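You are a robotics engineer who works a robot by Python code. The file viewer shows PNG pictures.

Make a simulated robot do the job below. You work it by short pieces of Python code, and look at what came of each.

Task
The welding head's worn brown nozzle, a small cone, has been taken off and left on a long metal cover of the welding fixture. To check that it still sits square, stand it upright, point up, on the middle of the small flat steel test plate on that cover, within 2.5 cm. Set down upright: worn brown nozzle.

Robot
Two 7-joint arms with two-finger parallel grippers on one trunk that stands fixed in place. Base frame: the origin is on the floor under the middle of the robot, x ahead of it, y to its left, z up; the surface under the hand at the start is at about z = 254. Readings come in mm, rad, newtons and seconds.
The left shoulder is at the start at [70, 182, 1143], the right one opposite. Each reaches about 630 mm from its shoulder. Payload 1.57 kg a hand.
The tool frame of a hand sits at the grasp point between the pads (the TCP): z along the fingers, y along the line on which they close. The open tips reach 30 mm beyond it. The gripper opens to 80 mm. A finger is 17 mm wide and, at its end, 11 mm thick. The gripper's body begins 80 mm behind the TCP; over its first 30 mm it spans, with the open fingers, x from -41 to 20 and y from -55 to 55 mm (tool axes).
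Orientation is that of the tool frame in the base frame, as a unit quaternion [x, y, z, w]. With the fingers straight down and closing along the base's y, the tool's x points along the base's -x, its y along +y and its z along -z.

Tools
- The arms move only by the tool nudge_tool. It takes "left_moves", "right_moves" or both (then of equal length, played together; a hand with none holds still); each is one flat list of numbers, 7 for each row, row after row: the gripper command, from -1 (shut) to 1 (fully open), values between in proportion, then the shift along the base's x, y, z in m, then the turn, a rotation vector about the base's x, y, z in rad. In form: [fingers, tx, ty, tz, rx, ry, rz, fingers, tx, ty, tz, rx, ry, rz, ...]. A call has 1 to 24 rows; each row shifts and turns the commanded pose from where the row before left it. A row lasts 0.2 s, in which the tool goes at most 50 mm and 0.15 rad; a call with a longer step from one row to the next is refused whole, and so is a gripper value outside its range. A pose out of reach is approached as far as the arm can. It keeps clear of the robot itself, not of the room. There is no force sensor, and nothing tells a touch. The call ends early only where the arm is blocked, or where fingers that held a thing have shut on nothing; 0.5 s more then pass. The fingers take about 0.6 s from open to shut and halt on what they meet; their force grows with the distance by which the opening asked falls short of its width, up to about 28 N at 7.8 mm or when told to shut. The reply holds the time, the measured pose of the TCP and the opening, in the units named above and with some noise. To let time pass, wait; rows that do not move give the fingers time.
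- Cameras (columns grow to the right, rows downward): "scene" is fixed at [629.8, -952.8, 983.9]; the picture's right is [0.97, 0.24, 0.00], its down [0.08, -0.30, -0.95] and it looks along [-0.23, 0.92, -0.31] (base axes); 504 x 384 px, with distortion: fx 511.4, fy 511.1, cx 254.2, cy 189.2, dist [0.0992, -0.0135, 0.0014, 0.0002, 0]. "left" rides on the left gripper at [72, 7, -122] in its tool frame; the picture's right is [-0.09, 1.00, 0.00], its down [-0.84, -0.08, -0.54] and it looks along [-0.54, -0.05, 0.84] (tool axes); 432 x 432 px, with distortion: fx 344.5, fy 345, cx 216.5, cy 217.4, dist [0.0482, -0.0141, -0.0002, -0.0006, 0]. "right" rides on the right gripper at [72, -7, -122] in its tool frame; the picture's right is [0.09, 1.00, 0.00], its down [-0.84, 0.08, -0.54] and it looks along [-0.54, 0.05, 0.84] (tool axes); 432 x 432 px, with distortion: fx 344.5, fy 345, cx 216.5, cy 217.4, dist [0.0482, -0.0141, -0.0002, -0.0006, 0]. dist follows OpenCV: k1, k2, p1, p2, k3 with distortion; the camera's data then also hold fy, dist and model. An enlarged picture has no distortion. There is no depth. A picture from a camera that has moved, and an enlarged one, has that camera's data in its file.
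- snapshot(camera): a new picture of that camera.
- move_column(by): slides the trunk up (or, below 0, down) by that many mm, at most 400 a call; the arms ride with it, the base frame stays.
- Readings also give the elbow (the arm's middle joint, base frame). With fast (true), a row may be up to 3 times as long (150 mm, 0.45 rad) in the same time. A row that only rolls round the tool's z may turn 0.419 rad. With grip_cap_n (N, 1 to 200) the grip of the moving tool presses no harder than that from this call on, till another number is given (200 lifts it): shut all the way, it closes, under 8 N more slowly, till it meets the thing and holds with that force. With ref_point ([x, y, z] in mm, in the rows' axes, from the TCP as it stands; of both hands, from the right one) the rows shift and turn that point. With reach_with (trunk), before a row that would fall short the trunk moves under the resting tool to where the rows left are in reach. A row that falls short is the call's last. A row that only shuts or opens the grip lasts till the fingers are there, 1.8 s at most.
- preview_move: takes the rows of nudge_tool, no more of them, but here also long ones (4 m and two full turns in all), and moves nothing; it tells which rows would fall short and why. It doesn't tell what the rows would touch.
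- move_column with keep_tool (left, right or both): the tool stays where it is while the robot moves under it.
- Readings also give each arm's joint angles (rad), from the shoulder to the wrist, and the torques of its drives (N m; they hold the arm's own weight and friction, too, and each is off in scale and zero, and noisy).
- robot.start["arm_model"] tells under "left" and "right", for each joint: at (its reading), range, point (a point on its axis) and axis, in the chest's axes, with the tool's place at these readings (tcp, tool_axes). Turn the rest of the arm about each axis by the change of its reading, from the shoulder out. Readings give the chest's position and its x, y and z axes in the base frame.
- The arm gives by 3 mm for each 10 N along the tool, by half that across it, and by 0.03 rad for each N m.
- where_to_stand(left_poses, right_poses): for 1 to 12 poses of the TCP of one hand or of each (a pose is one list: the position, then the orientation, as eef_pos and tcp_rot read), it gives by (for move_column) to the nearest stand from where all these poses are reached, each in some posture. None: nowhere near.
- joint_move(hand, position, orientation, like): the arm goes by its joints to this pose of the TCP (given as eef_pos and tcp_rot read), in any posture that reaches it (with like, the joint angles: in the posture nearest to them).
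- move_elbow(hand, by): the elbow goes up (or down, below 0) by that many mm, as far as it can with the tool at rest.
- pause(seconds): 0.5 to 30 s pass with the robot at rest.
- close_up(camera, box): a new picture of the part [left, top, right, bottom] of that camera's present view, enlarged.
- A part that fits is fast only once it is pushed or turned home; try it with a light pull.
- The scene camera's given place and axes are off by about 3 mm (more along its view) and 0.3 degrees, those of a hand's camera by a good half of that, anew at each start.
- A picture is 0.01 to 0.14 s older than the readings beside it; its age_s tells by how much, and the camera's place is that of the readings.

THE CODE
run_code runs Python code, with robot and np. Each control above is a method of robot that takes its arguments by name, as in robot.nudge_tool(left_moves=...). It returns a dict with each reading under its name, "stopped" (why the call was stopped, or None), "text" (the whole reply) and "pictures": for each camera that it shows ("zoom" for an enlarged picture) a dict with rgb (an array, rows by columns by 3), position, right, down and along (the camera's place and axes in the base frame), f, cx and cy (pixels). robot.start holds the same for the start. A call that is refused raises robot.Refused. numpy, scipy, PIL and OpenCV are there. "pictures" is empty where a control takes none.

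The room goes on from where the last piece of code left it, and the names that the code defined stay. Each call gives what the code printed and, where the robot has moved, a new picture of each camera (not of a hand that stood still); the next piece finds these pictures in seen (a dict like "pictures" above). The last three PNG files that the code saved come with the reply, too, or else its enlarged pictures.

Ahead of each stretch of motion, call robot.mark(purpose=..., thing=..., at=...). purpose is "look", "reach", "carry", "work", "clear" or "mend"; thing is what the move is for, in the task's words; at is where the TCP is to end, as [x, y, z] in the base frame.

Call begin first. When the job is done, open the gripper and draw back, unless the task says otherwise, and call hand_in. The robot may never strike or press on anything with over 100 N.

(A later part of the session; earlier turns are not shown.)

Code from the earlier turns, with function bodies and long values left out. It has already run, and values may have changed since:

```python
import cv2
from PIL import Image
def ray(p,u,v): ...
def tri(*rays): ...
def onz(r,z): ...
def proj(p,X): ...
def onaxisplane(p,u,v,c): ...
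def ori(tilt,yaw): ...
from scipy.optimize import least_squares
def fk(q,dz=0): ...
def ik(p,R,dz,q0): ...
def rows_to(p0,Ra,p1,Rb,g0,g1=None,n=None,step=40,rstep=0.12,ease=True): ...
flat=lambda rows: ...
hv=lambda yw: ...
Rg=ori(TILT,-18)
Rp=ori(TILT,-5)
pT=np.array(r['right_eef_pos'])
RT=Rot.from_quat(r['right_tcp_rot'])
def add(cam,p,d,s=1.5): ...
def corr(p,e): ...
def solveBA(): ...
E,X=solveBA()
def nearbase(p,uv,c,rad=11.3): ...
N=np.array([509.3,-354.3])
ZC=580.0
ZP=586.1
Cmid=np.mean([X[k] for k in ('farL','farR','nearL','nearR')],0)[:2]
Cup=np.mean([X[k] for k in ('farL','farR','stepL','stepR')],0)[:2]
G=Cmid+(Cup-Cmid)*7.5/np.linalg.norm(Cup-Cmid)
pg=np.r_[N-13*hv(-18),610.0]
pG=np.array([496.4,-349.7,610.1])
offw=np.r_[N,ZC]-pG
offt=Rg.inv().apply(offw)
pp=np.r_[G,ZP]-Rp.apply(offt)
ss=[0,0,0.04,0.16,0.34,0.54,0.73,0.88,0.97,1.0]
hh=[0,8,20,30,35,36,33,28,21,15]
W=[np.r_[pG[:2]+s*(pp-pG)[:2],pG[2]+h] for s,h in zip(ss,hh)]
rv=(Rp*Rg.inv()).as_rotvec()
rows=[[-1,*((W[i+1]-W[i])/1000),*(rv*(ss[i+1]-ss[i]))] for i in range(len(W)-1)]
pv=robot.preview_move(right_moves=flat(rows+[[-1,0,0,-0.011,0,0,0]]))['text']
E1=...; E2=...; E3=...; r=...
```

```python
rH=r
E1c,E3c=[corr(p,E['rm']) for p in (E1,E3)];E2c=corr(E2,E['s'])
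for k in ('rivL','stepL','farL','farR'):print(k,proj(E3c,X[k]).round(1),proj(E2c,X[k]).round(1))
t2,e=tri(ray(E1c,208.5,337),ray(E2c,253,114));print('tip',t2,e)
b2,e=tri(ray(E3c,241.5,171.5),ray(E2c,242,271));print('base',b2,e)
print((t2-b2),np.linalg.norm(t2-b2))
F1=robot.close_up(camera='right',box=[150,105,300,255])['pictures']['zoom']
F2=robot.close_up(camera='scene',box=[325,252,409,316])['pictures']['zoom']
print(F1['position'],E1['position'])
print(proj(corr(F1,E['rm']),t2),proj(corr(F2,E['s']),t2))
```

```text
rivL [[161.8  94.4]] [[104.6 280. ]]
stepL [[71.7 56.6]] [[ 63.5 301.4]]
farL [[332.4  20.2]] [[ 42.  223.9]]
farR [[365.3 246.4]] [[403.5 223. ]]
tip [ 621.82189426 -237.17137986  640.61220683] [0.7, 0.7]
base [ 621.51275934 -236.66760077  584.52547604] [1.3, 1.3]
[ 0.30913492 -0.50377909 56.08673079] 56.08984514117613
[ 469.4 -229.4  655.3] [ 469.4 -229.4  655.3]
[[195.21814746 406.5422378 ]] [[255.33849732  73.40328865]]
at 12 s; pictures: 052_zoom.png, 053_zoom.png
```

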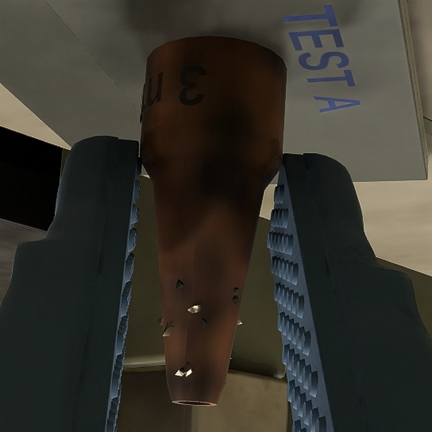

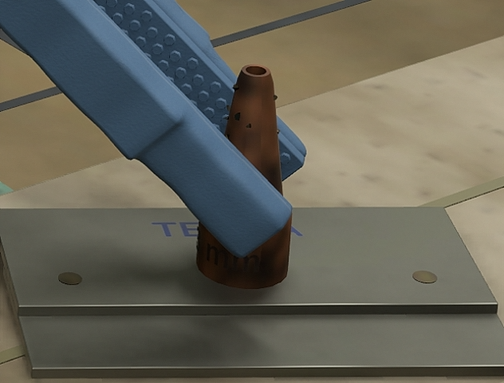

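```python
def fitcam(ob,e0):
    sg=np.r_[[1.5]*3,[0.004]*3]
    f=lambda x:np.concatenate([x]+[(proj(corr(p,e0+x*sg),X[k])[0]-uv)/0.8 for p,k,uv in ob])
    s=least_squares(f,np.zeros(6));print('res',s.fun.round(1));return e0+s.x*sg
e2=fitcam([(E3,'rivL',(159.5,90)),(E3,'stepL',(70,53)),(E3,'farL',(329,16)),(E3,'farR',(362,243))],E['rm'])
F1c=corr(F1,e2);F2c=corr(F2,E['s'])
t2,e=tri(ray(F1c,193.5,402.5),ray(F2c,255.5,71));print('tip',t2,e)
print('near base',nearbase(F1c,(218,36.5),t2),nearbase(F2c,(241,290),t2))
for uv in [(148,57),(286,66),(140,156),(283,163)]: print(uv,onaxisplane(F1c,*uv,t2).round(1))
for uv in [(196.5,268),(288,271)]: print(uv,onaxisplane(F2c,*uv,t2).round(1))
th=np.linspace(0,2*np.pi,60)
for nm,p in (('f1',F1c),('f2',F2c)):
    im=cv2.resize(np.clip(p['rgb']*1.6,0,255).astype(np.uint8),None,fx=2,fy=2,interpolation=cv2.INTER_CUBIC)
    for rad,z in ((11.3,ZP),(11.3,ZP+15.6),(3.7,ZP+55.1)):
        for uv in proj(p,np.c_[t2[0]+rad*np.cos(th),t2[1]+rad*np.sin(th),0*th+z]):
            cv2.circle(im,(int(round(uv[0]*2+.5)),int(round(uv[1]*2+.5))),1,(0,255,0),-1)
    Image.fromarray(im).save(nm+'.png')
```

```text
res [ 0.1  0.6 -0.5 -0.4  0.8  0.2  0.1  0.5 -0.1 -0.6 -0.3  0.1  0.6  0.2]
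tip [ 621.86622937 -236.8397238   641.17812151] [0.0, 0.0]
near base [ 610.57816257 -236.27452291  586.31038821] [ 622.33132749 -248.13558453  585.72586836]
(148, 57) [ 621.5 -247.8  585.1]
(286, 66) [ 622.2 -225.2  585.2]
(140, 156) [ 621.5 -247.9  602.1]
(283, 163) [ 622.2 -224.9  601.8]
(196.5, 268) [ 610.7 -237.   584.2]
(288, 271) [ 633.5 -236.7  586.3]
at 12 s; pictures: f1.png, f2.png
```

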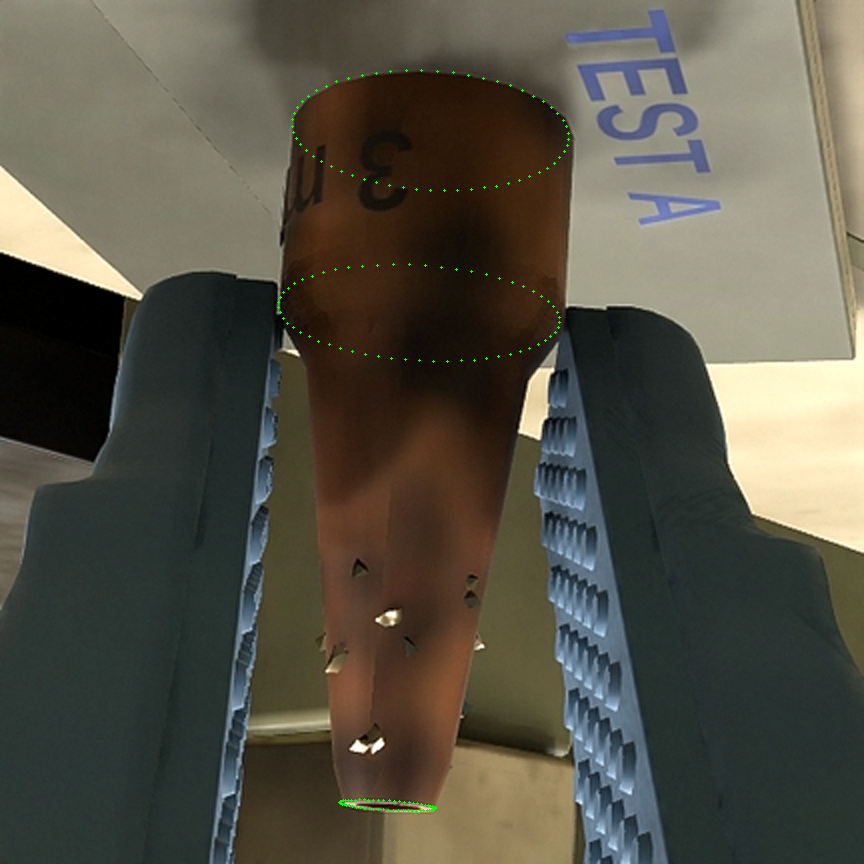

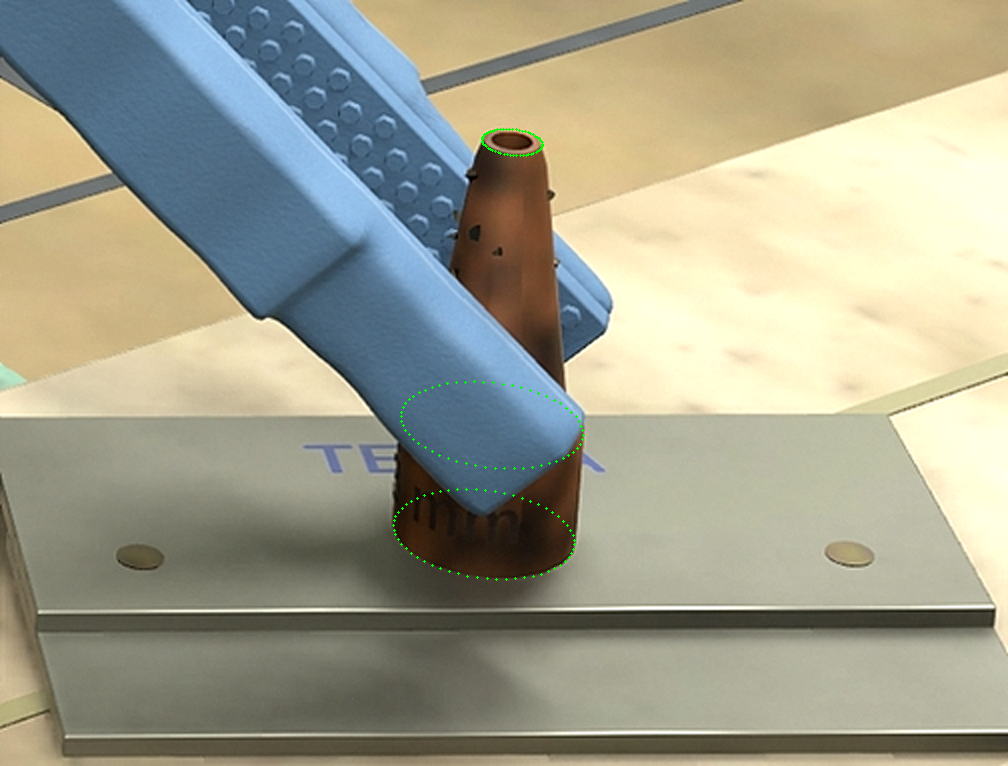

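```python
pc=np.array(rH['right_eef_pos'])
pe=pc-115*Rp.apply([0,0,1])
robot.mark(purpose='clear',thing='worn brown nozzle',at=[float(a) for a in pe])
rows=[[0.2,0,0,0,0,0,0]]+rows_to(pc,Rp,pe,Rp,0.2,1,n=6)
r=robot.nudge_tool(right_moves=flat(rows));print(r['text'])
H1=robot.close_up(camera='right',box=[115,30,295,210])['pictures']['zoom']
H2=robot.close_up(camera='scene',box=[315,240,420,320])['pictures']['zoom']
print(proj(corr(H1,E['rm']),t2),proj(corr(H2,E['s']),t2),np.linalg.norm(t2[:2]-Cmid))
```

```text
time: 14.2
left_eef_pos: [275.3, -39.1, 646.7]
left_tcp_rot: [0.001, 1.0, 0.002, -0.002]
left_gripper_width: 80.0
left_joint angles: [0.988, -0.056, -1.203, 1.759, 1.014, -2.012, 1.576]
left_joint torques: [5.48, -1.87, 2.55, 1.39, -0.05, -0.04, 0.02]
left_elbow: [258.6, 146.6, 781.7]
right_eef_pos: [521.7, -227.6, 704.5]
right_tcp_rot: [0.042, 0.915, -0.019, 0.401]
right_gripper_width: 79.9
right_joint angles: [0.717, 0.649, -0.541, 1.768, 0.433, -1.365, 0.639]
right_joint torques: [7.0, 0.62, 2.39, 1.42, -0.26, 0.47, -0.03]
right_elbow: [203.7, -303.7, 771.5]
right joints allow a turn about the tool's z of: [3.316, -4.712]
trunk travel left (down, up): [-531.0, 409.0]
chest position: [2.1, -1.8, 894.5]
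chest axes: [[1.0, 0.0, -0.0026], [0.0, 1.0, 0.0014], [0.0026, -0.0014, 1.0]]
[[244.2625642  282.08586105]] [[253.07358684 114.01613937]] 5.888088995137713
at 14 s; pictures: scene, right, 055_zoom.png, 056_zoom.png
```

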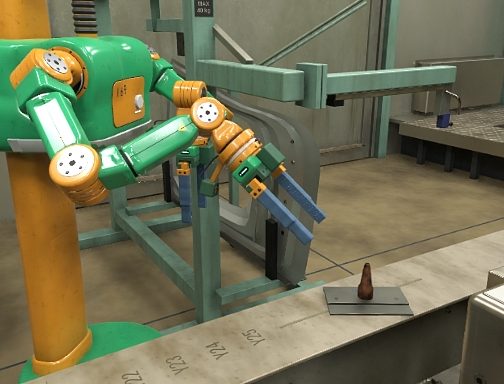

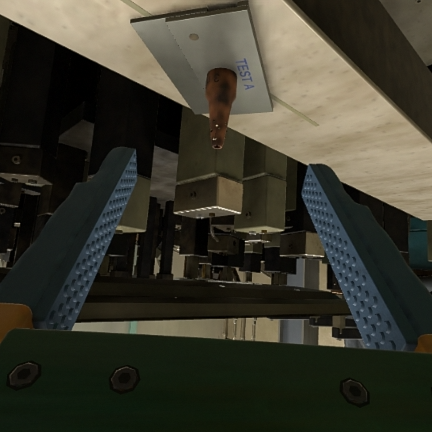

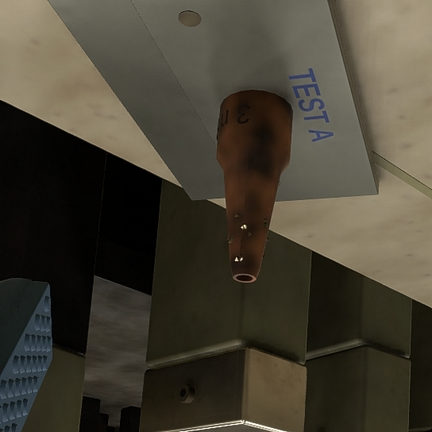

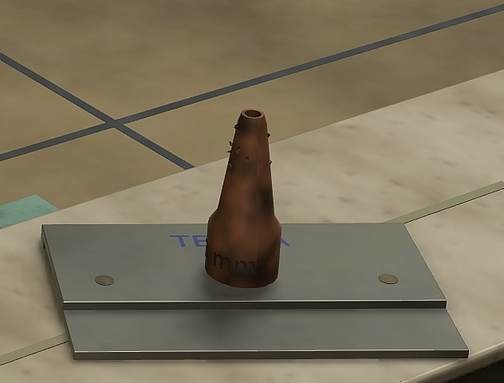

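Request:
hand_in()

```text
Handed in.
```

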